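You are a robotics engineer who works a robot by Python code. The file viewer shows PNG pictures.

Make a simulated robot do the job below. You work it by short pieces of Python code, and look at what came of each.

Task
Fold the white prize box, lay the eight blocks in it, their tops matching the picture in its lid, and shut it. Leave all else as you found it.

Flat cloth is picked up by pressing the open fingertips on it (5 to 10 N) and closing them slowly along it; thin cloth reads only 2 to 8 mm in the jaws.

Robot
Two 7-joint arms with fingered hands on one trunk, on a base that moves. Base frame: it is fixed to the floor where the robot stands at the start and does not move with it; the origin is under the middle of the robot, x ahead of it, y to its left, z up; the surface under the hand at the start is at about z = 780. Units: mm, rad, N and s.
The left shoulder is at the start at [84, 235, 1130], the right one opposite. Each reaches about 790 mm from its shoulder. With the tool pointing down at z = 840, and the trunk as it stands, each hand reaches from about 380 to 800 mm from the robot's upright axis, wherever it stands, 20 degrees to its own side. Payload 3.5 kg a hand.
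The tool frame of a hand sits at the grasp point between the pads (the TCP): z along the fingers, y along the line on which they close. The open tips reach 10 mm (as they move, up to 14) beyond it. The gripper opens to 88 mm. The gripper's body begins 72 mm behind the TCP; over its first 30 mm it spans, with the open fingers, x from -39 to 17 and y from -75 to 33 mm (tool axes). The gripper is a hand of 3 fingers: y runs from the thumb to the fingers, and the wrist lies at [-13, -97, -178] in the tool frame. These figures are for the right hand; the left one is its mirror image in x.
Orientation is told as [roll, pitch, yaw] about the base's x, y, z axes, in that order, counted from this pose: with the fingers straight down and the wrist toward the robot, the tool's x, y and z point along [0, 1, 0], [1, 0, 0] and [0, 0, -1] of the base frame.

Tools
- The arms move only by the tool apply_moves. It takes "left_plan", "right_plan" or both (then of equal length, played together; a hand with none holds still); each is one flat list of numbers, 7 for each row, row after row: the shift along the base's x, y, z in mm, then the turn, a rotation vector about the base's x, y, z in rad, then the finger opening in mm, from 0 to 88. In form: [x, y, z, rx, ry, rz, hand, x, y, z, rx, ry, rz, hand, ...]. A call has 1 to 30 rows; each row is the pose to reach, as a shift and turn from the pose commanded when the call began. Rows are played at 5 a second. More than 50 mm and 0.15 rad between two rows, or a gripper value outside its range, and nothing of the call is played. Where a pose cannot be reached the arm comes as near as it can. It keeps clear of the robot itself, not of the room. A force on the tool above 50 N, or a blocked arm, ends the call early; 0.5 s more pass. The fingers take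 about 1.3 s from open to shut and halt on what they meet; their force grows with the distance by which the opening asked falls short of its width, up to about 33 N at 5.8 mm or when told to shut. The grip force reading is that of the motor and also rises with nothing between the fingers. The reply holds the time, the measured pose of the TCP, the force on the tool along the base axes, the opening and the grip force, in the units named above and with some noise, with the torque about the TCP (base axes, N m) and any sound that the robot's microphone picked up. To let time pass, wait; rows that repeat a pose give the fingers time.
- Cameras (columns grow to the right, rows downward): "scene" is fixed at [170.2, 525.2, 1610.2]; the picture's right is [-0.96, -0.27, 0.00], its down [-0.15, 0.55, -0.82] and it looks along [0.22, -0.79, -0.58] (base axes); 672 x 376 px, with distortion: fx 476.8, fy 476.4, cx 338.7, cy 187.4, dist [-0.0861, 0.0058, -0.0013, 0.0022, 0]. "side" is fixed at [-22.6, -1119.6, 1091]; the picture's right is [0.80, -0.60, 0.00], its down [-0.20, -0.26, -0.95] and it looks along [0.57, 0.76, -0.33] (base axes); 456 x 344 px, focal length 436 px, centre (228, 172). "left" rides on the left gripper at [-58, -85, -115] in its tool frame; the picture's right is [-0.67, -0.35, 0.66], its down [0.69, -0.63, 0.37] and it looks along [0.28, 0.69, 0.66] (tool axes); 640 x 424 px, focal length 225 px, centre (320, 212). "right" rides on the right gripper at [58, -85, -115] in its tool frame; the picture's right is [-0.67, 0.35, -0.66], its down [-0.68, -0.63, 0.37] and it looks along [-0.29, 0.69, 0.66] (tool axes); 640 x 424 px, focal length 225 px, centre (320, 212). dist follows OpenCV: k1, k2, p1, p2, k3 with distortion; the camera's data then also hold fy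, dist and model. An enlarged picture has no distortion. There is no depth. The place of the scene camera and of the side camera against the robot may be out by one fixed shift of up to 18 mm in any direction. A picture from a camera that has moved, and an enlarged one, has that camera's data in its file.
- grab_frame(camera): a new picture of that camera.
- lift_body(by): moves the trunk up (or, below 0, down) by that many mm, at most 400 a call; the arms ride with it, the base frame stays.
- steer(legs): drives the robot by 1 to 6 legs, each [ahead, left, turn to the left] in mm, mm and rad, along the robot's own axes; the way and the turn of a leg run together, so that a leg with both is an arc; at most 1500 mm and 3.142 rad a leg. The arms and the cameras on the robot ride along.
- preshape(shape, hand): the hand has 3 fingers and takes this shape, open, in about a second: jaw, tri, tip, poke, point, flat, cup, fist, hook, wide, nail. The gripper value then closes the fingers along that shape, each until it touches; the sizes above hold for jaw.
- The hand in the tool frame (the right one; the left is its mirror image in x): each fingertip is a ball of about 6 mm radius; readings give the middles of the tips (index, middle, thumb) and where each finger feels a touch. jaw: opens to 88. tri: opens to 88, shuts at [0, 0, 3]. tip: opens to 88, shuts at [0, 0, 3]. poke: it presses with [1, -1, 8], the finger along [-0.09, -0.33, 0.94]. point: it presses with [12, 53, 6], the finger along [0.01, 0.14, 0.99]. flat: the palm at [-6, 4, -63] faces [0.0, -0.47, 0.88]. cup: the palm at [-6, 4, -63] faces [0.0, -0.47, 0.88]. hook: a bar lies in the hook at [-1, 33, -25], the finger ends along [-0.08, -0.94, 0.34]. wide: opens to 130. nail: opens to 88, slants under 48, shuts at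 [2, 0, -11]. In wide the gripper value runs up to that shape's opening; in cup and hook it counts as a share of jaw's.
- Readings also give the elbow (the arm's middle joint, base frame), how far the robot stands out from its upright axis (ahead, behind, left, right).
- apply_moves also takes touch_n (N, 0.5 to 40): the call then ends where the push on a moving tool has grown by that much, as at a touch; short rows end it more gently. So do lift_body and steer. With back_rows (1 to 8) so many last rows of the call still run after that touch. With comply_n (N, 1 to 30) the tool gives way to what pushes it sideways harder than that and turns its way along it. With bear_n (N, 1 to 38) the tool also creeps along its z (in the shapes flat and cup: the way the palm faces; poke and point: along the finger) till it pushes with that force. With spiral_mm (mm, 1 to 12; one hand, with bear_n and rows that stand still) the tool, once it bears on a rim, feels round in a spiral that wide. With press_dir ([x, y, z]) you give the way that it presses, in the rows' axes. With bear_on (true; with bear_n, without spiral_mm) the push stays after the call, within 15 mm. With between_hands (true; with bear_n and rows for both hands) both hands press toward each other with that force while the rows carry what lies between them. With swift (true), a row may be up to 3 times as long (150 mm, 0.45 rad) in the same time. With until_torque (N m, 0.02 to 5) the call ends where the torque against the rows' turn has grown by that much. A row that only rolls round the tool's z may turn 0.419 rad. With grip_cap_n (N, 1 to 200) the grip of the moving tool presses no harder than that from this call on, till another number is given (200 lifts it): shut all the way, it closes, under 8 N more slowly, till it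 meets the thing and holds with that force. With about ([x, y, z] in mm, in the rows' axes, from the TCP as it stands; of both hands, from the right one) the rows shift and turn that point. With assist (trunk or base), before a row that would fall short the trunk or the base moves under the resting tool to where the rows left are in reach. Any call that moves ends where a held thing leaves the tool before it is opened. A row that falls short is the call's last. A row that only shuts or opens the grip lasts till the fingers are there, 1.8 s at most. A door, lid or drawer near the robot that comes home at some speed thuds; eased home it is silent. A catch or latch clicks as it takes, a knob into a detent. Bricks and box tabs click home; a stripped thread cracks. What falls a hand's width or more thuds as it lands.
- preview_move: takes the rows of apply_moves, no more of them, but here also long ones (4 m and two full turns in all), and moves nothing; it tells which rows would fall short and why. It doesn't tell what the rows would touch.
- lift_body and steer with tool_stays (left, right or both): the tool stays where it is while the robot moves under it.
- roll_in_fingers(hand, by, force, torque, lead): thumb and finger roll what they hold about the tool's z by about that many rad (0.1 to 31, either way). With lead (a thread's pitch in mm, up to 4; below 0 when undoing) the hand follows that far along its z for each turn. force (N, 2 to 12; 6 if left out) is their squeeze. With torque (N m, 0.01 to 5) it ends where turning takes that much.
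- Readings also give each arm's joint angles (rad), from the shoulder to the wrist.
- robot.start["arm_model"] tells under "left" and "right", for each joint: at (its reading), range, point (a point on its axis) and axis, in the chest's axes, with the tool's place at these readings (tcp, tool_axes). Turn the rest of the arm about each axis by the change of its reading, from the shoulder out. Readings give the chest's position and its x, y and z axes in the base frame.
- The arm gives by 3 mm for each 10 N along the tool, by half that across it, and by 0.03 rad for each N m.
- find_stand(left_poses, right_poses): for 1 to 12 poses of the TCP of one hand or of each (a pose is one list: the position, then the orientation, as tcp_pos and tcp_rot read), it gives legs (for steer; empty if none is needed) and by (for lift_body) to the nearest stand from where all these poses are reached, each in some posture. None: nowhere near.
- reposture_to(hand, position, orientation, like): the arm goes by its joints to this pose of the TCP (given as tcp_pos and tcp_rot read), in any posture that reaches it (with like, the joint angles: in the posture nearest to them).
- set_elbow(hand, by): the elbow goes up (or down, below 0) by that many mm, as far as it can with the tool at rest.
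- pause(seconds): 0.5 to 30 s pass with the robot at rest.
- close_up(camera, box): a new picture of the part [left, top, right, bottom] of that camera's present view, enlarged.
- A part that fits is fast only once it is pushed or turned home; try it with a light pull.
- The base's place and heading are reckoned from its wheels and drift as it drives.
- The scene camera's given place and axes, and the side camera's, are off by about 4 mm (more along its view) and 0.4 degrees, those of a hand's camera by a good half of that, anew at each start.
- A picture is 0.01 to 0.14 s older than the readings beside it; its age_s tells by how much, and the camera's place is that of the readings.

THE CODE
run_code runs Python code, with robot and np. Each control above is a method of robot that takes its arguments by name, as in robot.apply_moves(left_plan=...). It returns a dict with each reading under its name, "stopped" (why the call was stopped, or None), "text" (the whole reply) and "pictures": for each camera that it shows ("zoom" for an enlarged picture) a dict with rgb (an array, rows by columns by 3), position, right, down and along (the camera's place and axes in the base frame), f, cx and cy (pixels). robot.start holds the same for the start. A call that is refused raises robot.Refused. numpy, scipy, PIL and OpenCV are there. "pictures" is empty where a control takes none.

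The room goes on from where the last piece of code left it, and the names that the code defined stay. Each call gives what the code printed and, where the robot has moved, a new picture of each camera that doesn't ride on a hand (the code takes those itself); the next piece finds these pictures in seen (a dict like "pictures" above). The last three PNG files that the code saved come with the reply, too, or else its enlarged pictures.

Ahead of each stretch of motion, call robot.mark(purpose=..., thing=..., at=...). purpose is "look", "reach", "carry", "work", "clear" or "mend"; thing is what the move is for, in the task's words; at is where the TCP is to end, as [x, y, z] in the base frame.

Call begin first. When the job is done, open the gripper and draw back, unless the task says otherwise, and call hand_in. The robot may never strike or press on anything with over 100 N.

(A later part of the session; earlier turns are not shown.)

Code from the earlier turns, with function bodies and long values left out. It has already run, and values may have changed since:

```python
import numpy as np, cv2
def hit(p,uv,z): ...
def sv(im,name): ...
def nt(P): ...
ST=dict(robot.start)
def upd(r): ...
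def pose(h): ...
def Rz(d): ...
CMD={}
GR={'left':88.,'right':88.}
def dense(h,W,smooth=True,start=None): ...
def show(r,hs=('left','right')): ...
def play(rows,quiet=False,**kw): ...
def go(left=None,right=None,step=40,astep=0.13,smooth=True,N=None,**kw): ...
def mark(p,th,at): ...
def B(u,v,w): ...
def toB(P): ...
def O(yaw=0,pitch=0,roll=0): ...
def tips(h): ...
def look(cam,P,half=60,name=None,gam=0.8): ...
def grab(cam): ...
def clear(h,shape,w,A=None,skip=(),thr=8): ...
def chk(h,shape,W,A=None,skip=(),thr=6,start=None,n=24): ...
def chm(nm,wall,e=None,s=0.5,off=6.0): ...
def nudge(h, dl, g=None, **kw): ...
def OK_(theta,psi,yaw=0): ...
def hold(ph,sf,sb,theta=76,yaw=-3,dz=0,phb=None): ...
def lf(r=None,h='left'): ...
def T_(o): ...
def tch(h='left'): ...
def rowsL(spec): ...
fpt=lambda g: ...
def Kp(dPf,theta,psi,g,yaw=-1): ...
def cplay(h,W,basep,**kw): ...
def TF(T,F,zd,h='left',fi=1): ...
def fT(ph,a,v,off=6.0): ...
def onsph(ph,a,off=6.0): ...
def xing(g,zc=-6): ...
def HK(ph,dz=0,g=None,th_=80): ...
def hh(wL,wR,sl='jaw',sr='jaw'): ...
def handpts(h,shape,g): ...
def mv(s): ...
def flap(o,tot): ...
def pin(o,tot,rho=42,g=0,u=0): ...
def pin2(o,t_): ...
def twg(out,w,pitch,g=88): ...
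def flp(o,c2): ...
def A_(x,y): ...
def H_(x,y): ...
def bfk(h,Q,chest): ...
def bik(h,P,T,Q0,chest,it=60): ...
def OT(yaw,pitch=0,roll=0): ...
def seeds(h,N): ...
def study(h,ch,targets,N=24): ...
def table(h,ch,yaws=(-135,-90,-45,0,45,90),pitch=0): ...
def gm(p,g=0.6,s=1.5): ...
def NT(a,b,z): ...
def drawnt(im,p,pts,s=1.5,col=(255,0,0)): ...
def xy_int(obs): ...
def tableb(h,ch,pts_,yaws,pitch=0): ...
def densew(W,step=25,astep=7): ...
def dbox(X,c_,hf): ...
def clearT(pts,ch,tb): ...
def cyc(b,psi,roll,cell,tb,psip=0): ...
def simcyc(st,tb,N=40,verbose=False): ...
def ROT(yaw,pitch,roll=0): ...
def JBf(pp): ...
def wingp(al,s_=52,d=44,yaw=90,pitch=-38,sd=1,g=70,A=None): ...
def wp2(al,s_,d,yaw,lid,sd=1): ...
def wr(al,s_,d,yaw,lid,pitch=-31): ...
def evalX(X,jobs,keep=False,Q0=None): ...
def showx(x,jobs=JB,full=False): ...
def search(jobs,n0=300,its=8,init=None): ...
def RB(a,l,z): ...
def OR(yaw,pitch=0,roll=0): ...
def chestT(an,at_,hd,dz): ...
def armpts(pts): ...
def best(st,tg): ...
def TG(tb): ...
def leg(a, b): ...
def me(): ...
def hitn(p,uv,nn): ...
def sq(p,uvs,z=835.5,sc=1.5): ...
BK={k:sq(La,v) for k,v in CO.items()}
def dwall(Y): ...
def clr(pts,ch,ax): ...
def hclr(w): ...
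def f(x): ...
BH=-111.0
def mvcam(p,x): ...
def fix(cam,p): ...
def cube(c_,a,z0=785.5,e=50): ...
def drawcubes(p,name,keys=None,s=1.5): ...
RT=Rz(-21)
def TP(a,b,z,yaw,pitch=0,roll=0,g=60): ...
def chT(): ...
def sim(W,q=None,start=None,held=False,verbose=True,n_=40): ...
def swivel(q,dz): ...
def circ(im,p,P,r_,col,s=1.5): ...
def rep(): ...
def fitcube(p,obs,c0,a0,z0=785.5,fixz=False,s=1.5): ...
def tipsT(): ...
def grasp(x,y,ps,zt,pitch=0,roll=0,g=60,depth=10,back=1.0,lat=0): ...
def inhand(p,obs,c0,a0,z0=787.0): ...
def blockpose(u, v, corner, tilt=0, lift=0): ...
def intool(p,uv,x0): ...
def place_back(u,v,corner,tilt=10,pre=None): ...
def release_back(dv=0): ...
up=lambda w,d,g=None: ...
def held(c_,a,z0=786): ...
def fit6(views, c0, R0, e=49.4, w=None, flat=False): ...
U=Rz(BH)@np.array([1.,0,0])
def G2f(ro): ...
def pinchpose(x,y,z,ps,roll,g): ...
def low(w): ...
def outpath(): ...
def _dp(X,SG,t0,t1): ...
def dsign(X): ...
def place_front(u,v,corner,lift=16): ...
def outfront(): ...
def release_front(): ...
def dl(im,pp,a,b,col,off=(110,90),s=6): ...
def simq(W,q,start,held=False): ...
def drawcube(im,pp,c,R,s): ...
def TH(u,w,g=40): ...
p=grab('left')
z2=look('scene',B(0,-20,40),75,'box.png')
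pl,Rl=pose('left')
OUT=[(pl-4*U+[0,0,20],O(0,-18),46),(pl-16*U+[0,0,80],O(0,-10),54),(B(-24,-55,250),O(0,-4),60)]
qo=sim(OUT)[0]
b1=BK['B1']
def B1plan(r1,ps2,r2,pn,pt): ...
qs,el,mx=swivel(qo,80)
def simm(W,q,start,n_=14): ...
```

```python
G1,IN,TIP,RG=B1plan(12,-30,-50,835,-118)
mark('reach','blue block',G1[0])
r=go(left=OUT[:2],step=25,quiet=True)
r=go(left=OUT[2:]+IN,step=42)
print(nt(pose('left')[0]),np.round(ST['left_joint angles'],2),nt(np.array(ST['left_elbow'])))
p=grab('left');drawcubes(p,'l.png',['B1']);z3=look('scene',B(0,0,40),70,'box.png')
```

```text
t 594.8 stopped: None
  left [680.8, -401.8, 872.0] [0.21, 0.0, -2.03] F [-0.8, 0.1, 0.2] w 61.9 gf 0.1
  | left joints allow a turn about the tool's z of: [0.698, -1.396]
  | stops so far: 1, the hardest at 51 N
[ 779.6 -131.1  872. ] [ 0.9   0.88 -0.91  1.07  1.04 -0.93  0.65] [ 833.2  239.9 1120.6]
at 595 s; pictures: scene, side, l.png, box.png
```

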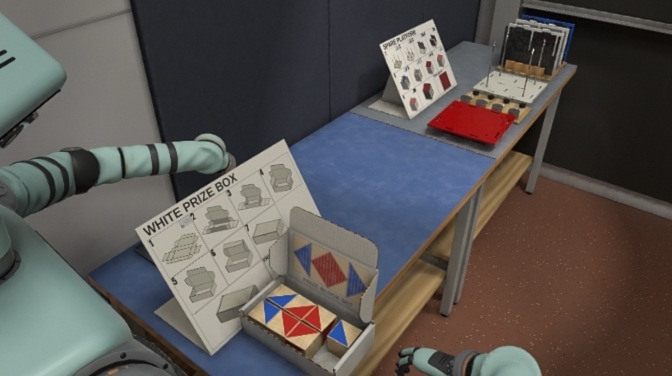

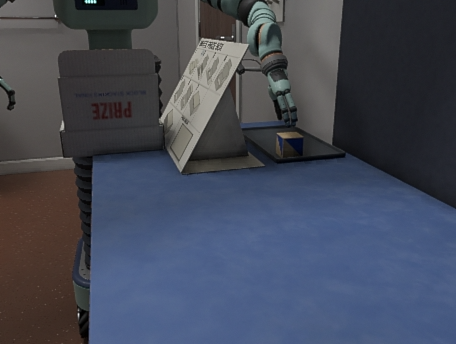

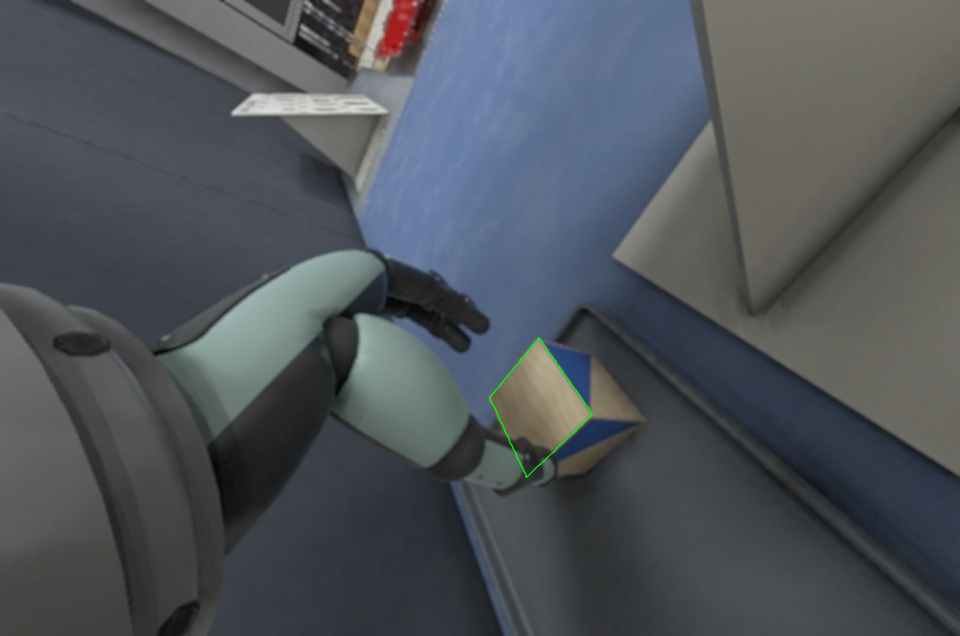

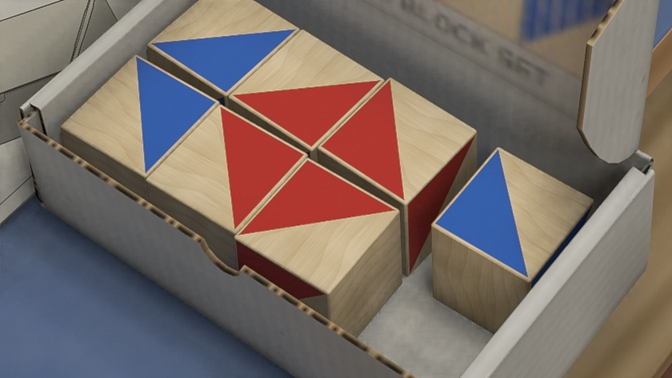

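```python
x1=fitcube(p,[(539,338),(593,414),(490,398),(646,421),(592,354)],b1[0],b1[1],786.5,True)
b1=(x1[:2],x1[2],50);G1,IN,TIP,RG=B1plan(12,-30,-50,835,-118)
r=go(left=[G1],step=14,touch_n=4)
if not r['stopped']:
    r=play({'left':[(G1[0],G1[1],30)]})
print(nt(pose('left')[0]),nt(G1[0]),np.round(ST['left_joint angles'],2))
HB_=held(x1[:2],x1[2],786.5);print(HB_[0])
for w in TIP: print(low(w))
q,wo,mg,er=sim(TIP)
p=grab('left');sv(gm(p,0.7,1.5),'l.png')
```

```text
cube [ 793.2 -134.  -140.5  786.5] res 1.0
t 597.6 stopped: None
  left [680.5, -401.2, 827.3] [0.205, -0.001, -2.028] F [0.7, -0.1, 0.2] w 61.9 gf 0.1
  | left joints allow a turn about the tool's z of: [0.175, -1.222]
  | stops so far: 1, the hardest at 51 N
t 598.7 stopped: None
  left [680.4, -401.2, 827.1] [0.205, -0.001, -2.028] F [-0.3, -0.4, 1.0] w 44.9 gf 14.3
  | left_mean force: [-0.16, 0.04, 0.14]
  | left_touch: [[-5.6, 24.8, 2.4], [9.9, 24.8, 3.4], [-0.4, -26.3, 2.8]]
  | right_mean force: [0.06, -0.18, 0.28]
  | left joints allow a turn about the tool's z of: [0.175, -1.222]
  | stops so far: 1, the hardest at 51 N
[ 779.  -130.7  827.1] [ 779.7 -131.7  828. ] [ 0.87  0.79 -0.92  0.92  0.99 -0.81  0.59]
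[10.96859416  2.01514249 18.21629989]
(array([ 821.5, -156.8,  798.6]), array([ 797.4, -132.1,  824.8]))
(array([814.9, -96.8, 797.7]), array([ 809.7, -125.4,  829.8]))
(array([ 806.8, -103.5,  794.7]), array([ 823.1, -122.4,  830.1]))
(array([ 807.6, -119.7,  789.8]), array([ 834.2, -123.4,  823.8]))
arm sign/wall/own, hand sign/wall [ 38.  43. 140.  42.  57.] [ 46 476 599  46 599] err 0.000 mg 0.87 [ 0.4   0.68 -0.25  1.16  0.24 -0.58  2.02] elbow [ 831.  337. 1013.] max n 858.0
at 599 s; pictures: scene, side, l.png
```

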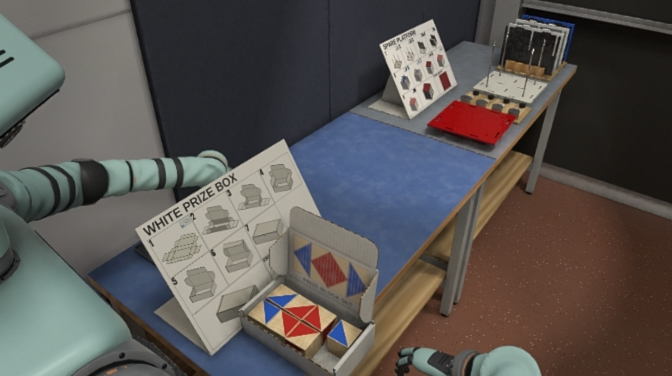

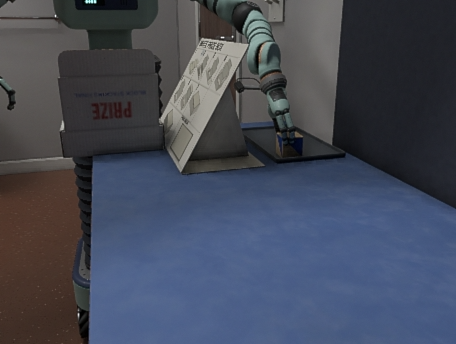

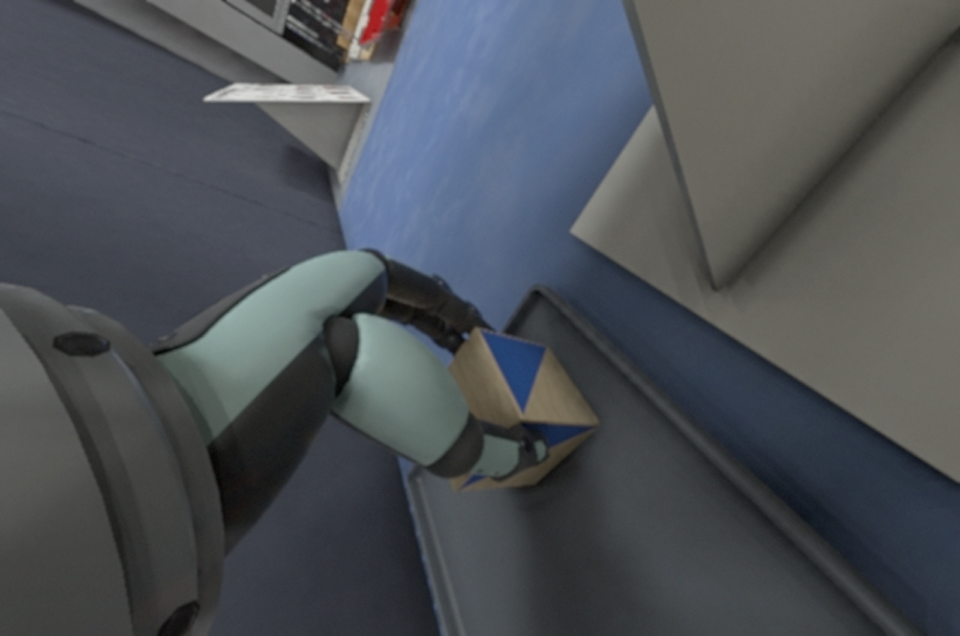

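```python
Pf=TIP[-1][0]-[0,0,low(TIP[-1])[0][2]-786.5]
mark('work','blue block',Pf)
r=go(left=TIP,step=20,astep=0.11)
r=play({'left':[(Pf+[0,0,d],TIP[-1][1],30) for d in(1.5,0,-1.5,-3,-4.5,-6)]},touch_n=3)
print(nt(pose('left')[0]),nt(Pf),np.round(ST['left_joint angles'],2),nt(np.array(ST['left_elbow'])))
p=grab('left');sv(gm(p,0.7,1.5),'l.png');zs=look('side',NT(835,-118,820),45,'side.png')
```

```text
t 602.1 stopped: None
  left [738.7, -407.9, 843.1] [-0.878, 0.003, -0.89] F [0.0, 0.3, -0.4] w 44.4 gf 14.4
  | left_touch: [[-5.8, 24.6, 2.7], [9.2, 23.9, 3.4], [1.1, -26.6, 2.8]]
  | left joints allow a turn about the tool's z of: [1.222, -1.571]
  | stops so far: 1, the hardest at 51 N
t 603.5 stopped: stopped in row 4 (left hand): the force on the tool changed by as much as was asked; the commanded pose now lies on the row's line, as far along as the tool got
  left [738.8, -407.1, 840.8] [-0.878, 0.003, -0.89] F [0.4, -0.3, 0.2] w 44.4 gf 14.7
  | left_touch: [[-5.5, 24.1, 3.4], [9.5, 23.7, 2.5], [0.4, -27.8, 2.8]]
  | left joints allow a turn about the tool's z of: [1.222, -1.571]
  | stops so far: 1, the hardest at 51 N
  | stopped in row 4 (left hand): the force on the tool changed by as much as was asked; the commanded pose now lies on the row's line, as far along as the tool got
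[ 835.6 -115.3  840.8] [ 835.9 -116.4  840.6] [ 0.39  0.67 -0.24  1.15  0.23 -0.56  2.01] [ 827.2  338.3 1012.4]
at 603 s; pictures: scene, side, l.png, side.png
```

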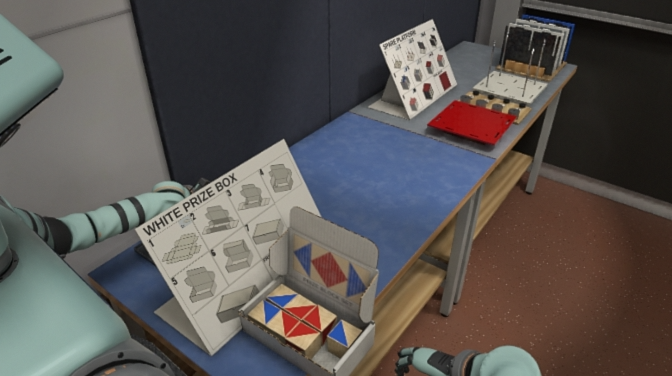

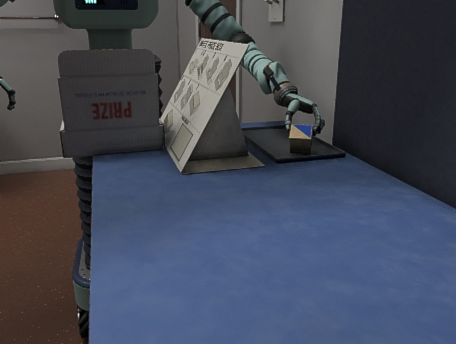

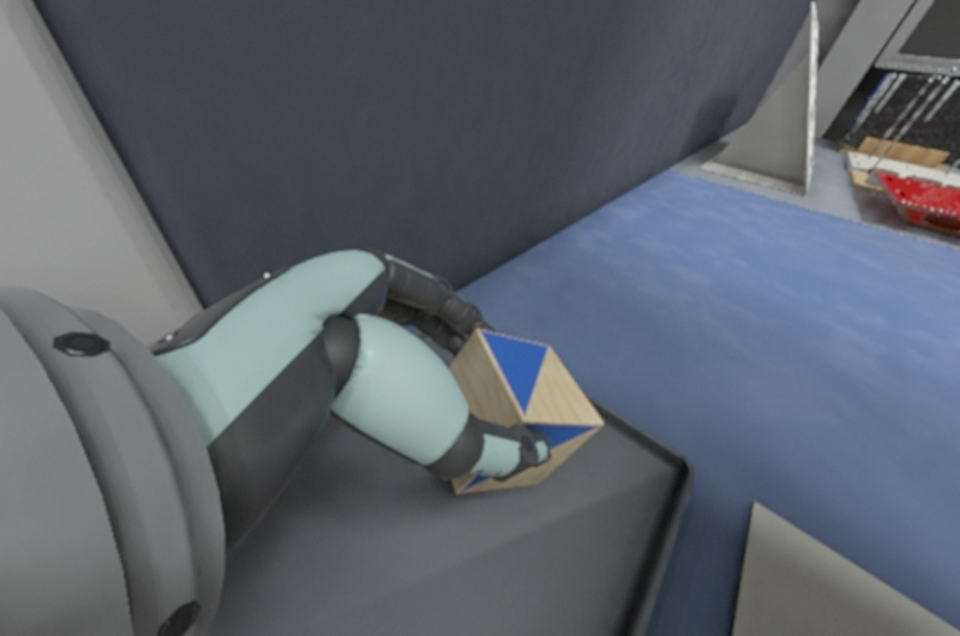

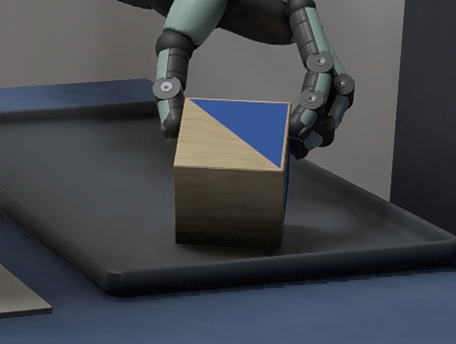

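```python
pl,Rl=pose('left');CMD.pop('left',None)
Gx=grasp(838,-116,-30,836.5,0,0,61,6.5)
Wx=[pinchpose(837,-116,840,-30,-28,61),up(Gx,8)]
sim(Wx)
mark('reach','blue block',Gx[0])
r=play({'left':[(pl,Rl,50),(pl+[0,0,1],Rl,58)]},quiet=True)
r=go(left=Wx,step=15,astep=0.13)
print(nt(pose('left')[0]),np.round(ST['left_joint angles'],2),nt(np.array(ST['left_elbow'])))
p=grab('left');BK['B1']=(np.array([838,-116.]),15,50);drawcubes(p,'l.png',['B1']);zs=look('side',NT(835,-118,820),45,'side.png')
```

```text
arm sign/wall/own, hand sign/wall [ 31.  69. 138.  35.  58.] [599 122   0 599   0] err 0.000 mg 0.70 [ 0.86  0.58 -0.44  0.73  0.59 -1.43  1.72] elbow [ 768.  224. 1079.] max n 833.0
t 606.5 stopped: None
  left [738.5, -408.1, 840.6] [-0.002, 0.003, -0.895] F [0.8, 0.6, -0.3] w 61.9 gf 0.1
  | left joints allow a turn about the tool's z of: [1.396, -0.175]
  | stops so far: 1, the hardest at 51 N
[ 835.7 -116.3  840.6] [ 0.85  0.58 -0.42  0.74  0.58 -1.44  1.71] [ 767.1  229.3 1080.9]
at 607 s; pictures: scene, side, l.png, side.png
```

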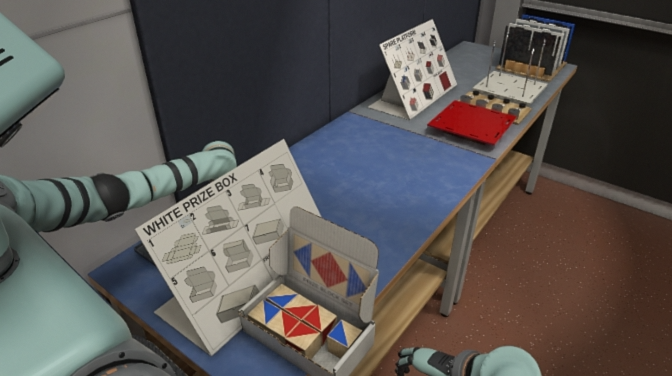

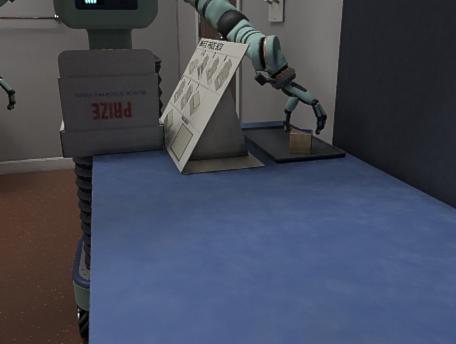

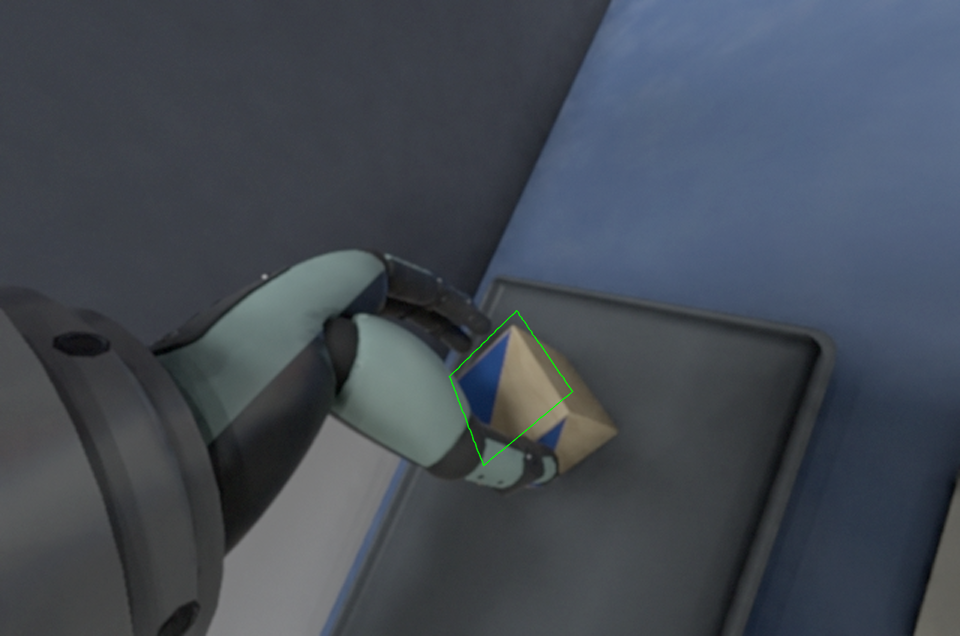

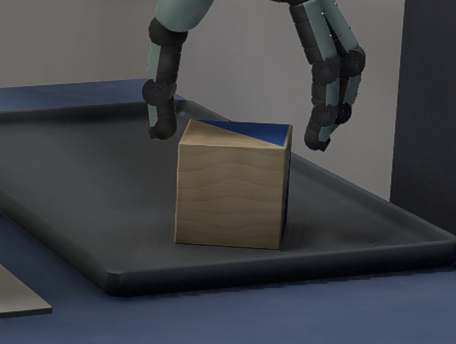

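```python
x1=fitcube(p,[(514,324),(569,409),(619,431),(562,357)],(838,-110),15,786.5,True)
G=grasp(x1[0],x1[1],x1[2]-45,836.5,0,0,60,6.5)
r=go(left=[G],step=6,touch_n=4,quiet=True)
if not r['stopped']:
    r=play({'left':[(G[0],G[1],30)]})
print(nt(pose('left')[0]),nt(G[0]),np.round(ST['left_joint angles'],2))
HB_=held(x1[:2],x1[2],786.5);HB_[0][1]=-1.0;print(HB_[0].round(1))
Pf,Rf=blockpose(-28,-79.5,45,0,16);print(toB(Pf))
Gc=(G[0],G[1],30)
W2=[up(Gc,70),TP(835,-95,1010,-36,g=30),TP(795,-70,1088,-42,g=30),TP(745,-45,1122,-48,g=30),TP(640,-10,1125,-58,g=30),TP(450,70,1110,-84,-2,g=30),(B(-32,-66,250),O(0,0,0),30),(Pf+[0,0,62],Rf,30)]
q=simq(W2+[(Pf,Rf,30)],np.array(ST['left_joint angles']),Gc,True);print(clear('left','jaw',(Pf,Rf,55)),hh((Pf,Rf,55),(*pose('right'),40)))
BK['B1']=(x1[:2],x1[2],50);p=grab('left');drawcubes(p,'l.png',['B1'])
```

```text
cube [ 835.9 -109.    15.4  786.5] res 1.0
t 608.5 stopped: None
  left [740.1, -403.0, 831.9] [-0.002, 0.003, -0.883] F [0.1, -0.3, 0.6] w 44.7 gf 13.9
  | left_mean force: [0.08, 0.07, 0.02]
  | left_touch: [[-4.7, 24.5, 3.9], [8.9, 23.9, 3.5], [0.3, -27.1, 2.7]]
  | right_mean force: [0.01, 0.16, -0.16]
  | left joints allow a turn about the tool's z of: [1.571, -0.349]
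  | stops so far: 1, the hardest at 51 N
[ 835.4 -111.   831.9] [ 834.5 -109.4  833.3] [ 0.83  0.58 -0.42  0.77  0.58 -1.45  1.74]
[ 2.  -1.  20.4]
[-26.9 -81.5  64.2]
arm sign/wall/own, hand sign/wall [ 24. 134. 157.  27.  77.] [272 599   0 599   0] err 0.000 mg 0.73 [ 0.81  0.64 -0.32  1.01  0.68 -1.73  1.78] elbow [ 788.  235. 1077.] max n 788.0
arm sign/wall/own, hand sign/wall [ 31. 115. 166.  22.  77.] [  0 599   0 108   0] err 0.000 mg 0.78 [ 0.81  0.72 -0.16  1.31  0.89 -2.08  1.74] elbow [ 812.  239. 1093.] max n 812.0
arm sign/wall/own, hand sign/wall [ 71. 115. 171.  75.  78.] [599   0 599   0   0] err 0.000 mg 0.35 [ 0.86  0.65 -0.03  1.54  1.11 -2.51  1.85] elbow [ 794.  227. 1095.] max n 812.0
arm sign/wall/own, hand sign/wall [ 28. 132. 152.  43. 120.] [544 599 544 599   0] err 0.178 mg 0.06 [ 0.91  0.72 -0.15  1.7   1.61 -2.8   2.26] elbow [ 795.  220. 1108.] max n 795.0
arm sign/wall/own, hand sign/wall [100. 102. 183.  31. 172.] [  0 272   0 217   0] err 0.003 mg 0.06 [ 1.08  0.86 -0.56  1.9   1.93 -2.8   2.58] elbow [ 818.  209. 1169.] max n 825.0
arm sign/wall/own, hand sign/wall [ 80. 109. 155.  33. 282.] [599   0 599   0   0] err 0.000 mg 0.07 [ 1.26  0.55 -0.83  2.06  1.95 -2.79  2.7 ] elbow [ 715.  168. 1169.] max n 818.0
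arm sign/wall/own, hand sign/wall [ 27. 196.  98. 180. 468.] [490   0 599   0   0] err 0.000 mg 0.06 [ 1.1   0.1  -0.92  1.82  1.51 -2.74  2.53] elbow [ 601.  202. 1086.] max n 715.0
arm sign/wall/own, hand sign/wall [ 11. 216.  86. 202. 559.] [599 599 599 599   0] err 0.000 mg 0.13 [ 1.    0.11 -1.17  1.61  0.99 -2.11  2.22] elbow [ 611.  221. 1056.] max n 611.0
arm sign/wall/own, hand sign/wall [  6. 215.  65. 186. 575.] [599 599 599 599   0] err 0.000 mg 0.50 [ 0.97  0.1  -1.29  1.48  0.83 -1.88  2.17] elbow [ 611.  229. 1045.] max n 612.0
{'front/th0': 3} (97, 'cam', 'ix1')
at 609 s; pictures: scene, side, l.png
```

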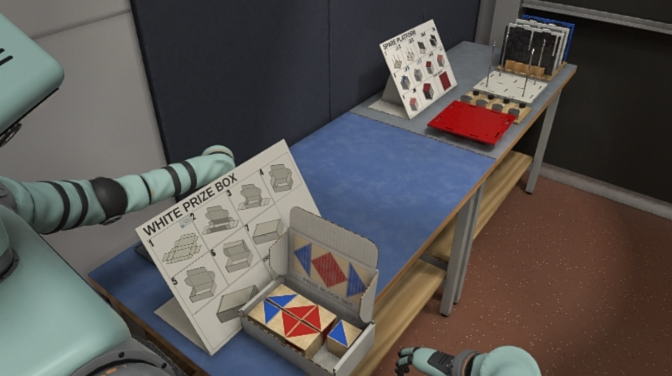

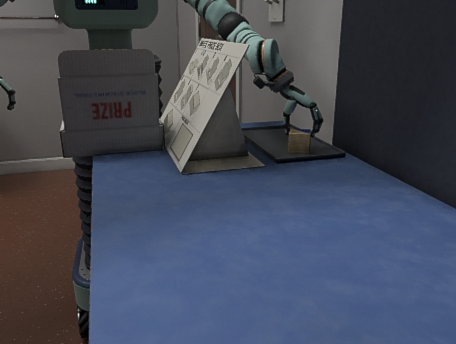

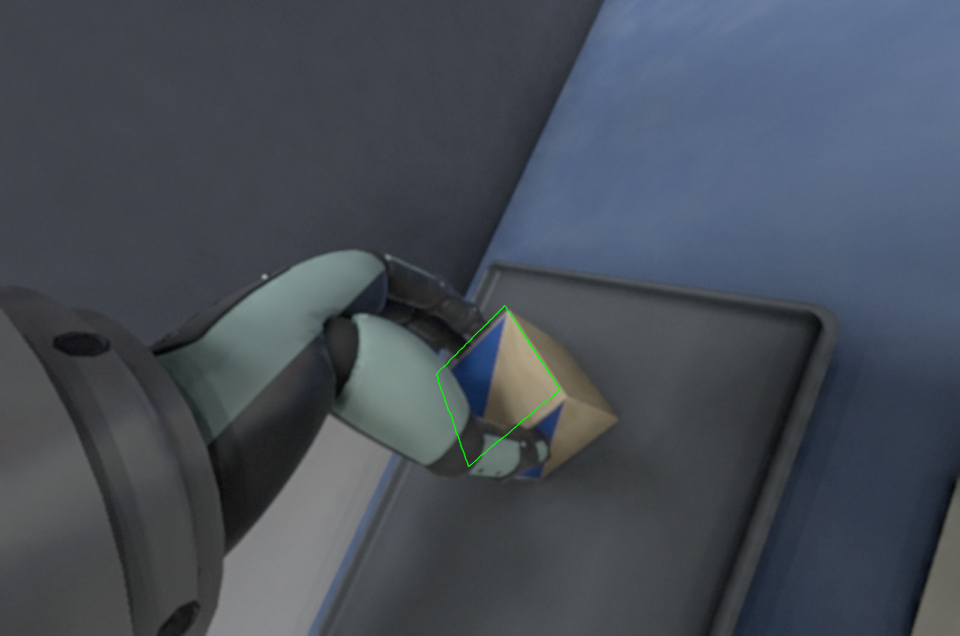

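```python
W2a=[up(Gc,70),TP(840,-100,1000,-36,g=30)]
qa=sim(W2a,held=True)[0]
for dz in(150,200):
    qs,el,mx=swivel(qa,dz);print(qs.round(2),el,mx)
    q=sim(W2[2:],qs,W2a[-1],True)[0];sim([(Pf,Rf,30)],q,W2[-1])
```

```text
arm sign/wall/own, hand sign/wall [ 24. 114. 157.  22.  73.] [122 599   0 322 599] err 0.000 mg 0.73 [ 0.82  0.72 -0.19  1.26  0.87 -2.01  1.71] elbow [ 812.  239. 1095.] max n 812.0
[ 1.32  1.16 -1.4   1.28  1.44 -1.5   2.01] [ 861.  231. 1243.] 864
arm sign/wall/own, hand sign/wall [104.  49. 105.  32.  73.] [599 107 599 168   0] err 0.000 mg 0.43 [ 1.46  0.2  -1.61  1.62  1.27 -1.76  2.49] elbow [ 595.  167. 1178.] max n 878.0
arm sign/wall/own, hand sign/wall [ 78. 218.  81. 204. 575.] [599 599 599 599   0] err 0.000 mg 0.51 [ 1.36  0.13 -1.69  1.48  1.11 -1.64  2.45] elbow [ 587.  180. 1139.] max n 595.0
[ 1.61  1.14 -1.91  1.28  1.58 -1.26  2.02] [ 842.  220. 1293.] 864
arm sign/wall/own, hand sign/wall [107.  68. 101.  32.  73.] [  0 107 491 168   0] err 0.000 mg 0.42 [ 1.74  0.15 -1.87  1.62  1.36 -1.46  2.58] elbow [ 559.  169. 1249.] max n 859.0
arm sign/wall/own, hand sign/wall [142. 220.  81. 204. 575.] [599 599 599 599   0] err 0.000 mg 0.42 [ 1.6   0.06 -1.95  1.48  1.24 -1.4   2.57] elbow [ 549.  176. 1200.] max n 559.0
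at 609 s; pictures: none, as the robot has not moved
```

```python
Pf,Rf=blockpose(-28,-77.5,45,0,16)
W2=[TP(795,-70,1088,-42,g=30),TP(745,-45,1122,-48,g=30),TP(640,-10,1125,-58,g=30),TP(450,70,1110,-84,-2,g=30),(B(-32,-66,250),O(0,0,0),30),(Pf+[0,0,62],Rf,30)]
mark('carry','blue block',Pf)
r=go(left=[up(Gc,70),TP(842,-104,1000,-36,g=30)],step=38,quiet=True)
r=upd(robot.set_elbow(hand='left',by=200));show(r,('left',));print(np.round(ST['left_joint angles'],2),nt(np.array(ST['left_elbow'])))
q,wo,mg,er=sim(W2,held=True)
if wo.min()>20 and mg>0.15 and ST['left_grip_width']>40:
    r=go(left=W2,step=38)
    print(toB(pose('left')[0]),np.round(ST['left_joint angles'],2),nt(np.array(ST['left_elbow'])))
p=grab('left');sv(gm(p,0.7,1.5),'l.png');z2=look('scene',B(-20,-60,60),60,'box.png');zr=look('right',B(-20,-60,80),90,'r.png')
```

```text
t 612.2 stopped: None
  left [748.5, -399.9, 1000.1] [0.003, -0.001, -0.994] F [-0.4, 0.0, -0.2] w 44.7 gf 14.5
  | left_touch: [[-5.6, 24.6, 2.9], [9.1, 24.4, 3.2], [0.5, -27.5, 3.4]]
  | stops so far: 1, the hardest at 51 N
[ 1.64  1.12 -1.97  1.25  1.61 -1.22  2.  ] [ 834.4  219.4 1299.3]
arm sign/wall/own, hand sign/wall [108.  72.  97.  32.  71.] [  0 107 491 168   0] err 0.000 mg 0.42 [ 1.77  0.13 -1.91  1.61  1.37 -1.41  2.58] elbow [ 554.  172. 1258.] max n 855.0
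t 617.5 stopped: None
  left [331.1, -14.3, 905.6] [0.003, 0.003, -1.936] F [0.7, 0.3, -0.8] w 44.7 gf 14.3
  | left_touch: [[-5.1, 24.7, 2.5], [8.7, 24.0, 2.4], [0.0, -27.4, 3.3]]
  | left joints allow a turn about the tool's z of: [2.967, -0.524]
  | stops so far: 1, the hardest at 51 N
[-25.3 -79.8 125.6] [ 1.78  0.14 -1.92  1.64  1.37 -1.41  2.6 ] [ 553.9  174.5 1260.9]
at 618 s; pictures: scene, side, l.png, box.png, r.png
```

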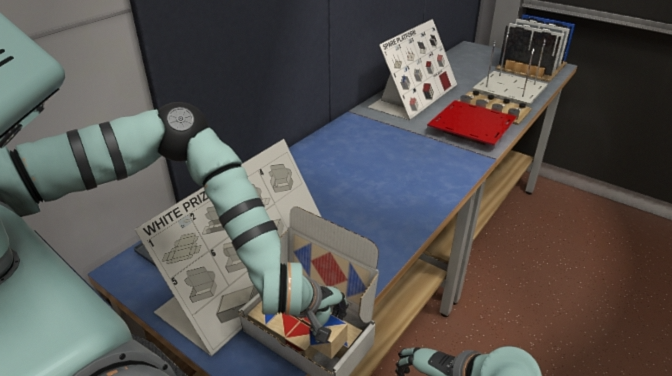

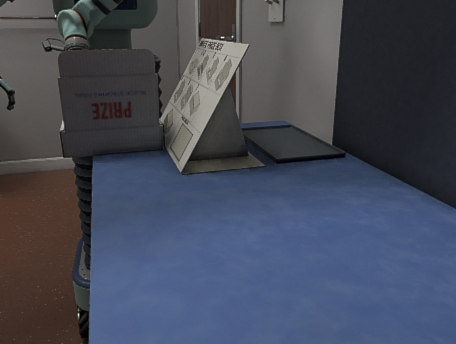

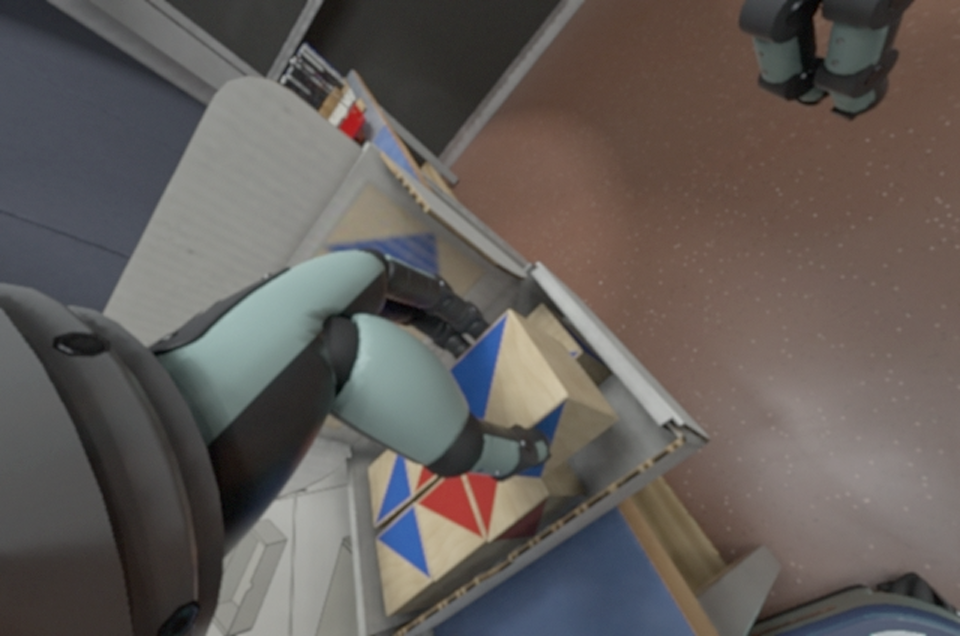

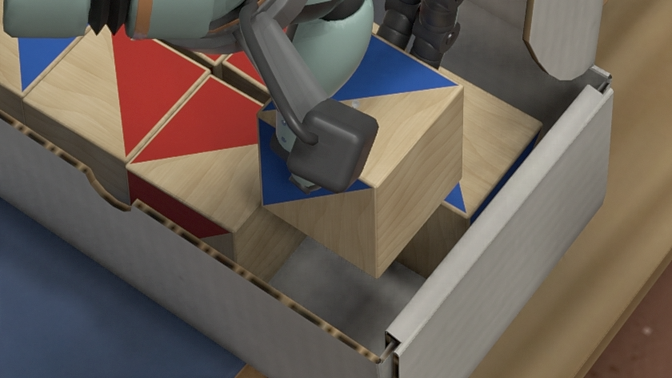

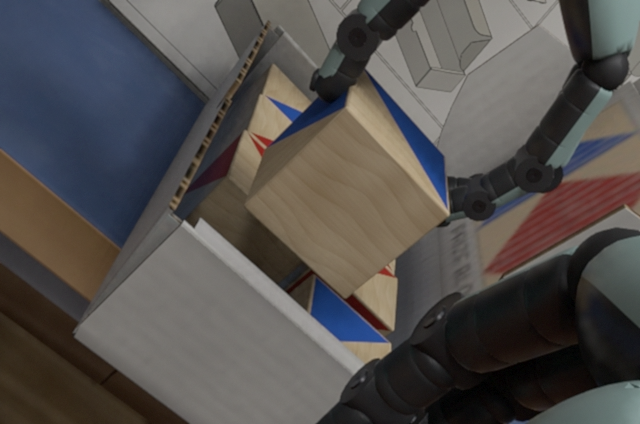

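```python
pl,Rl=pose('left');c0=pl+Rl@HB_[0];R0=Rl@HB_[1];print(toB(c0))
oS=[(463,86),(375,189),(378,279),(463,178),(262,207),(257,113)];oL=[(511,309),(568,396),(618,420)];oR=[(345,108),(451,215),(346,299),(244,206)]
fit6([(z2,1,oS),(zr,1,oR)],c0,R0);cR,RR=fit6([(z2,1,oS),(p,1.5,oL),(zr,1,oR)],c0,R0)
fit6([(z2,1,[(543,123),(468,217)]),(p,1.5,[(541,304),(582,351),(611,374)]),(zr,1,[(314,275),(391,343)])],B(24,-79,31),Rz(BH))
print('wall',[toB(hit(p,np.array(uv)/1.5,780+71.5)) for uv in[(528,272),(660,424)]],'front',[toB(hit(p,np.array(uv)/1.5,780+71.5)) for uv in[(680,437),(398,632)]])
```

```text
[-26.4 -77.7 105.2]
centre [-27.  -77.3 104.2] rot(box) [-0.5 -0.5 -0.3] res 1.5
centre [-27.6 -78.2 104.9] rot(box) [ 0.4 -0.6 -0.3] res 1.8
centre [ 24.9 -78.5  30.7] rot(box) [ 1.  -0.2  1. ] res 1.4
wall [array([  64.8, -113.1,   71.5]), array([ -62. , -115. ,   71.5])] front [array([ -70.4, -117.9,   71.5]), array([-70.2,  78.8,  71.5])]
at 618 s; pictures: none, as the robot has not moved
```

```python
cb=B(-27.4,-77.9,105.2);HB_=(Rl.T@(cb-pl),Rl.T@R0)
Pf,Rf=blockpose(-29.3,-78,45,0,16)
r=go(left=[(Pf+[0,0,50]-1*U,Rf,30),(Pf+[0,0,36]-1*U,Rf,30),(Pf+[0,0,4],Rf,30)],step=12,touch_n=2.5,smooth=False)
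e=Pf+[0,0,4]+0.7*U-pose('left')[0];print('err',(Rz(-BH)@e).round(1));e[2]=0
if not r['stopped']:
    r=play({'left':[(Pf+e*0.8+[0,0,d],Rf,30) for d in(2,0.5,-1,-2.5)]},touch_n=2.5);print(toB(pose('left')[0]),toB(Pf),lf(),tips('left'))
p=grab('left');sv(gm(p,0.7,1.5),'l.png');z2=look('scene',B(-20,-60,40),60,'box.png')
```

```text
t 620.2 stopped: None
  left [332.0, -12.9, 846.3] [0.003, 0.003, -1.936] F [-0.4, 0.3, -1.5] w 44.7 gf 14.3
  | left_touch: [[-4.8, 24.4, 2.7], [9.0, 24.1, 2.5], [-0.2, -27.2, 2.9]]
  | left joints allow a turn about the tool's z of: [2.618, -0.698]
  | stops so far: 1, the hardest at 51 N
err [ 0.4 -0.3  1.9]
t 621.6 stopped: stopped in row 4 (left hand): the force on the tool changed by as much as was asked; the commanded pose now lies on the row's line, as far along as the tool got
  left [330.8, -13.5, 843.4] [0.003, 0.001, -1.936] F [-0.4, -0.5, -0.7] w 44.7 gf 13.6
  | left_touch: [[-4.9, 24.0, 3.1], [9.0, 23.9, 2.5], [0.1, -27.0, 2.6]]
  | left joints allow a turn about the tool's z of: [2.618, -0.698]
  | stops so far: 1, the hardest at 51 N
  | stopped in row 4 (left hand): the force on the tool changed by as much as was asked; the commanded pose now lies on the row's line, as far along as the tool got
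[-25.9 -80.3  63.4] [-27.2 -79.8  64.2] (array([ 0.6, -0.2, -0.7]), array([ 0.01, -0.01,  0.01])) [[  1.2 -85.3  60.9]
 [  2.  -70.6  60.3]
 [-55.6 -81.5  61.1]]
at 622 s; pictures: scene, side, l.png, box.png
```

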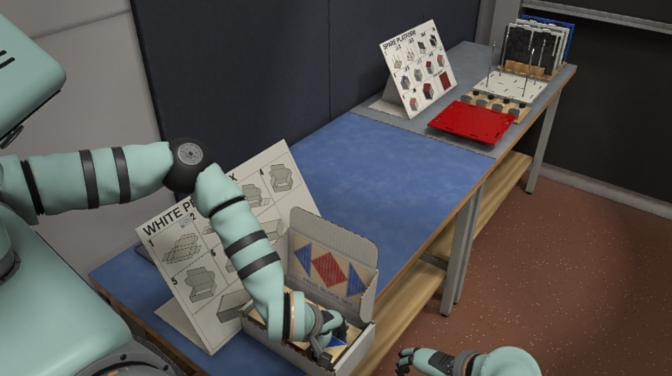

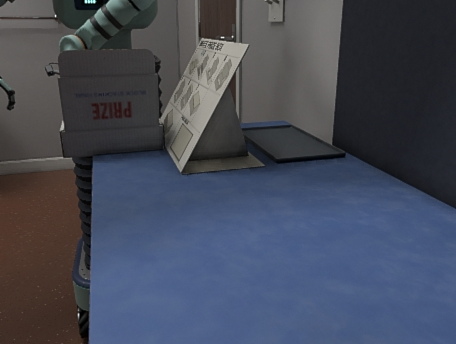

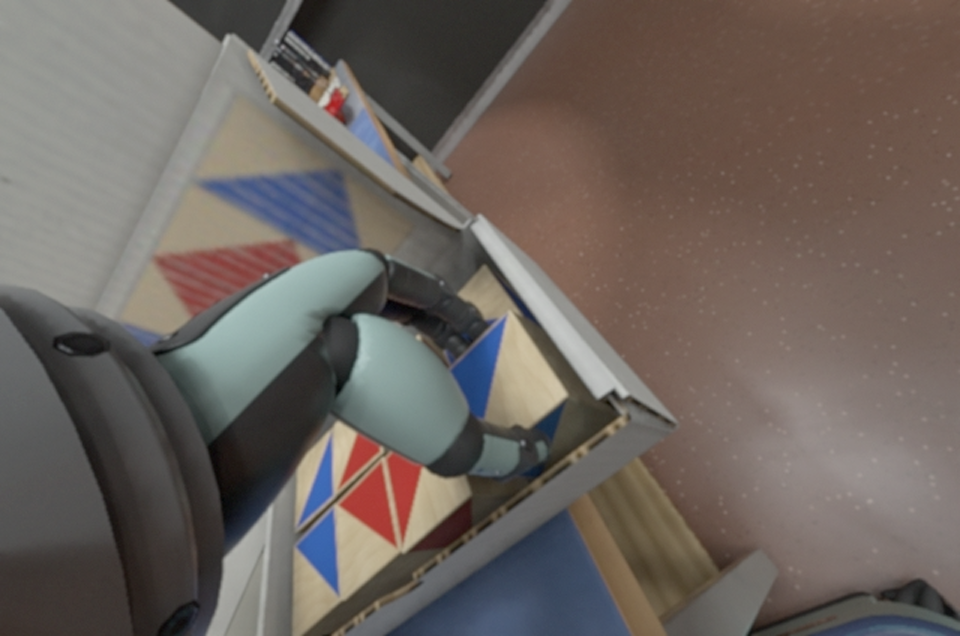

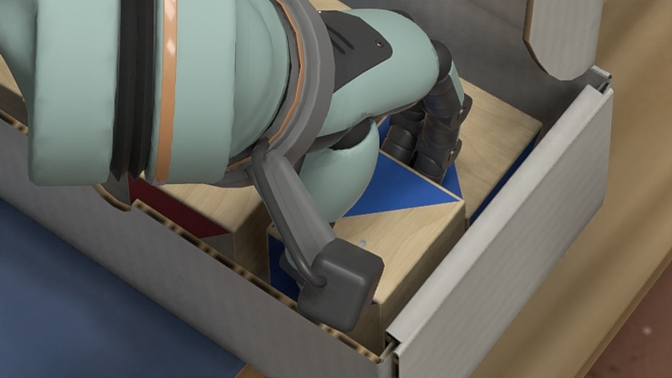

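```python
pl,Rl=pose('left')
mark('clear','blue block',pl+[0,0,35])
r=release_front()
Wm=[(pl+[0,0,26],Rl,56),(B(-22,-40,100),O(0,0),70),(B(-20,86,100),O(0,0),88)]
print(chk('left','jaw',Wm));q,wo,mg,er=sim(Wm+[(B(-4,88,52),O(0,0),88)])
mark('mend','blocks',B(-4,88,52))
if wo.min()>20:
    r=go(left=Wm,step=30)
    r=upd(robot.preshape(shape='wide',hand='left'));show(r,('left',));GR['left']=130
print(toB(pose('left')[0]),np.round(ST['left_joint angles'],2),nt(np.array(ST['left_elbow'])),ST['left_fingertips'],tips('left'))
p=grab('left');sv(gm(p,0.7,1.5),'l.png');z2=look('scene',B(0,0,50),75,'box.png');zr=look('right',B(0,30,80),90,'r.png')
```

```text
{'front/th0': (6, 0)}
arm sign/wall/own, hand sign/wall [ 61. 210.  80.  45. 418.] [599 552 322 599 476] err 0.000 mg 0.30 [ 1.55  0.53 -2.11  1.87  0.89 -1.29  2.64] elbow [ 688.  156. 1221.] max n 694.0
t 624.8 stopped: None
  left [484.5, -77.5, 879.3] [-0.007, 0.006, -1.938] F [-0.8, -1.5, 0.2] w 88.0 gf 0.1
  | left joints allow a turn about the tool's z of: [5.585, -0.349]
  | stops so far: 1, the hardest at 51 N
t 625.7 stopped: None
  left [484.9, -77.2, 880.1] [-0.003, 0.006, -1.94] F [-0.2, -0.5, 0.1] w 127.4 gf 0.1
  | stops so far: 1, the hardest at 51 N
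[-21.7  86.4 100.1] [ 1.62  0.61 -2.04  2.04  0.99 -1.4   2.65] [ 703.9  156.6 1252.1] [[-4.6, 70.8, -12.0], [9.2, 69.6, -9.7], [1.6, -69.8, -12.3]] [[ 49.2  81.6 111.7]
 [ 48.   95.4 109.4]
 [-91.4  88.2 112.8]]
at 626 s; pictures: scene, side, l.png, box.png, r.png
```

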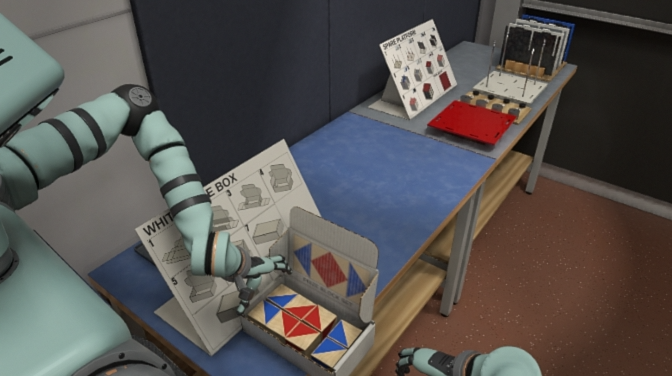

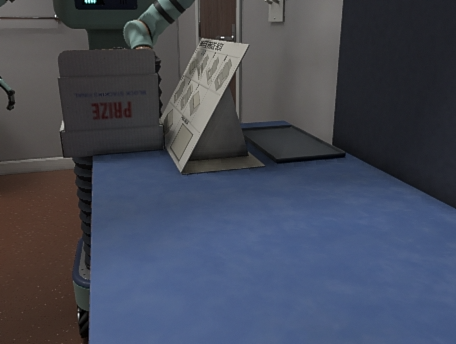

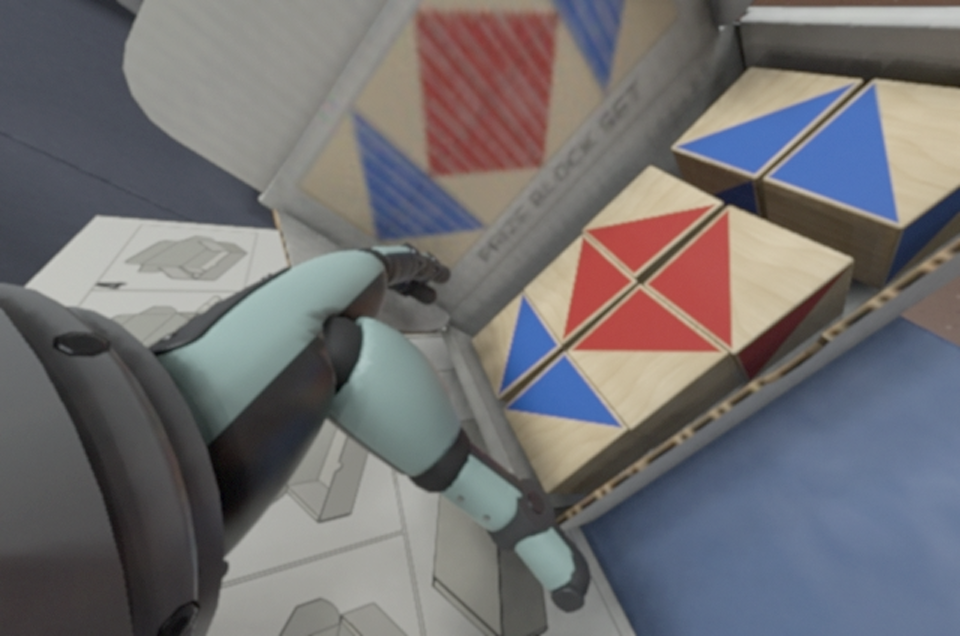

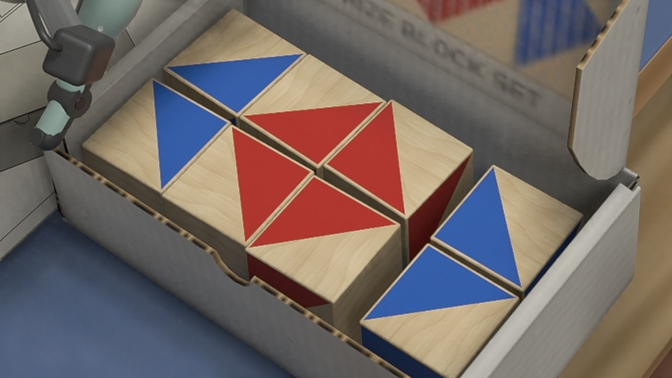

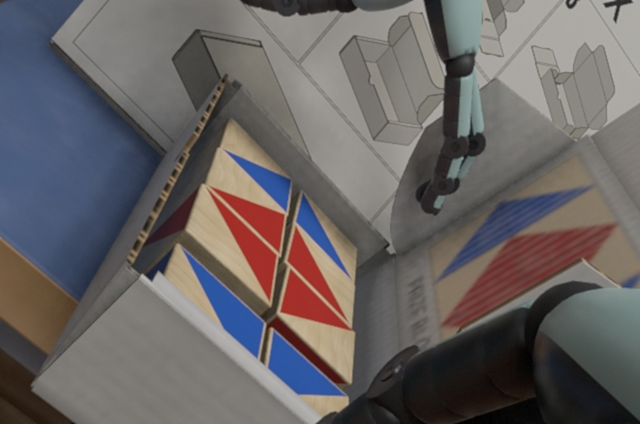

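```python
D={'B6':([(231,11),(306,54),(236,116),(164,68)],[(521,295),(562,348),(472,337),(497,397)],[(301,192),(356,250),(352,282)],(23,88)),
   'B5':([(152,78),(231,124),(161,193),(81,143)],[(563,352),(627,429),(547,492),(502,405)],[(230,119),(294,181),(205,183)],(-31,88)),
   'R4':([(389,99),(473,148),(405,220),(322,164)],[(651,166),(723,203),(636,280),(585,233)],[(352,329),(277,315),(354,383)],(23,-15)),
   'R7':([(315,173),(400,226),(332,305),(247,250)],[(728,205),(854,258),(734,352),(644,287)],[(177,241),(270,311)],(-31,-15)),
   'B8':([(494,165),(583,215),(521,292),(430,240)],[(749,66),(866,80),(761,179),(672,148)],[],(24,-79)),
   'B1':([(427,244),(521,298),(360,321)],[(873,79),(898,226),(762,182)],[],(-28,-79))}
for k,(a,b,c_,g0) in D.items():
    print(k,end=' ');fit6([(z2,1,a),(p,1.5,b)]+([(zr,1,c_)] if len(c_)==2 else []),B(*g0,31),Rz(BH),flat=True)
print('front top',[toB(hit(p,np.array(uv)/1.5,780+71)) for uv in[(560,520),(750,392),(950,252)]])
print('left wall top',[toB(hit(p,np.array(uv)/1.5,780+71)) for uv in[(447,330),(487,445)]])
```

```text
B6 centre [25.4 88.4 31. ] rot(box) [ 0.  -0.  -2.4] res 3.0
B5 centre [-30.3  88.3  31. ] rot(box) [ 0.  -0.   1.2] res 3.0
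R4 centre [ 24.7 -13.6  31. ] rot(box) [-0.  -0.  -1.4] res 2.4
R7 centre [-29.5 -14.3  30.9] rot(box) [ 0.1 -0.   2.4] res 5.6
B8 centre [ 22.8 -78.1  31. ] rot(box) [-0.  -0.   1.9] res 2.0
B1 centre [-29.2 -79.1  31. ] rot(box) [-0.   0.   0.7] res 2.3
front top [array([-71.8, 102.9,  71. ]), array([-72.7,  18.1,  71. ]), array([-72.3, -44.9,  71. ])]
left wall top [array([ 59.2, 116.2,  71. ]), array([-25.6, 121.6,  71. ])]
at 626 s; pictures: none, as the robot has not moved
```

```python
Rw=O(0,0)
r=go(left=[(B(-8,86,82),Rw,112),(B(-1,86,60),Rw,110)],step=8,touch_n=3)
print(toB(pose('left')[0]),ST['left_fingertips'],tips('left'))
p=grab('left');sv(gm(p,0.7,1.5),'l.png');z2=look('scene',B(0,80,60),45,'box.png');zr=look('right',B(0,86,70),60,'r.png')
```

```text
t 628.1 stopped: None
  left [477.0, -96.8, 840.3] [-0.003, 0.006, -1.938] F [-1.0, -0.4, 0.8] w 109.5 gf 0.0
  | left_touch: [-, -, [-2.9, -66.5, -0.9]]
  | left joints allow a turn about the tool's z of: [6.283, -0.524]
  | stops so far: 1, the hardest at 51 N
[-0.6 86.  60.3] [[-5.7, 60.5, -3.7], [9.7, 60.2, -3.0], [0.1, -60.1, -3.5]] [[ 59.9  80.3  63.7]
 [ 59.7  95.7  62.9]
 [-60.6  86.2  64.2]]
at 628 s; pictures: scene, side, l.png, box.png, r.png
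```

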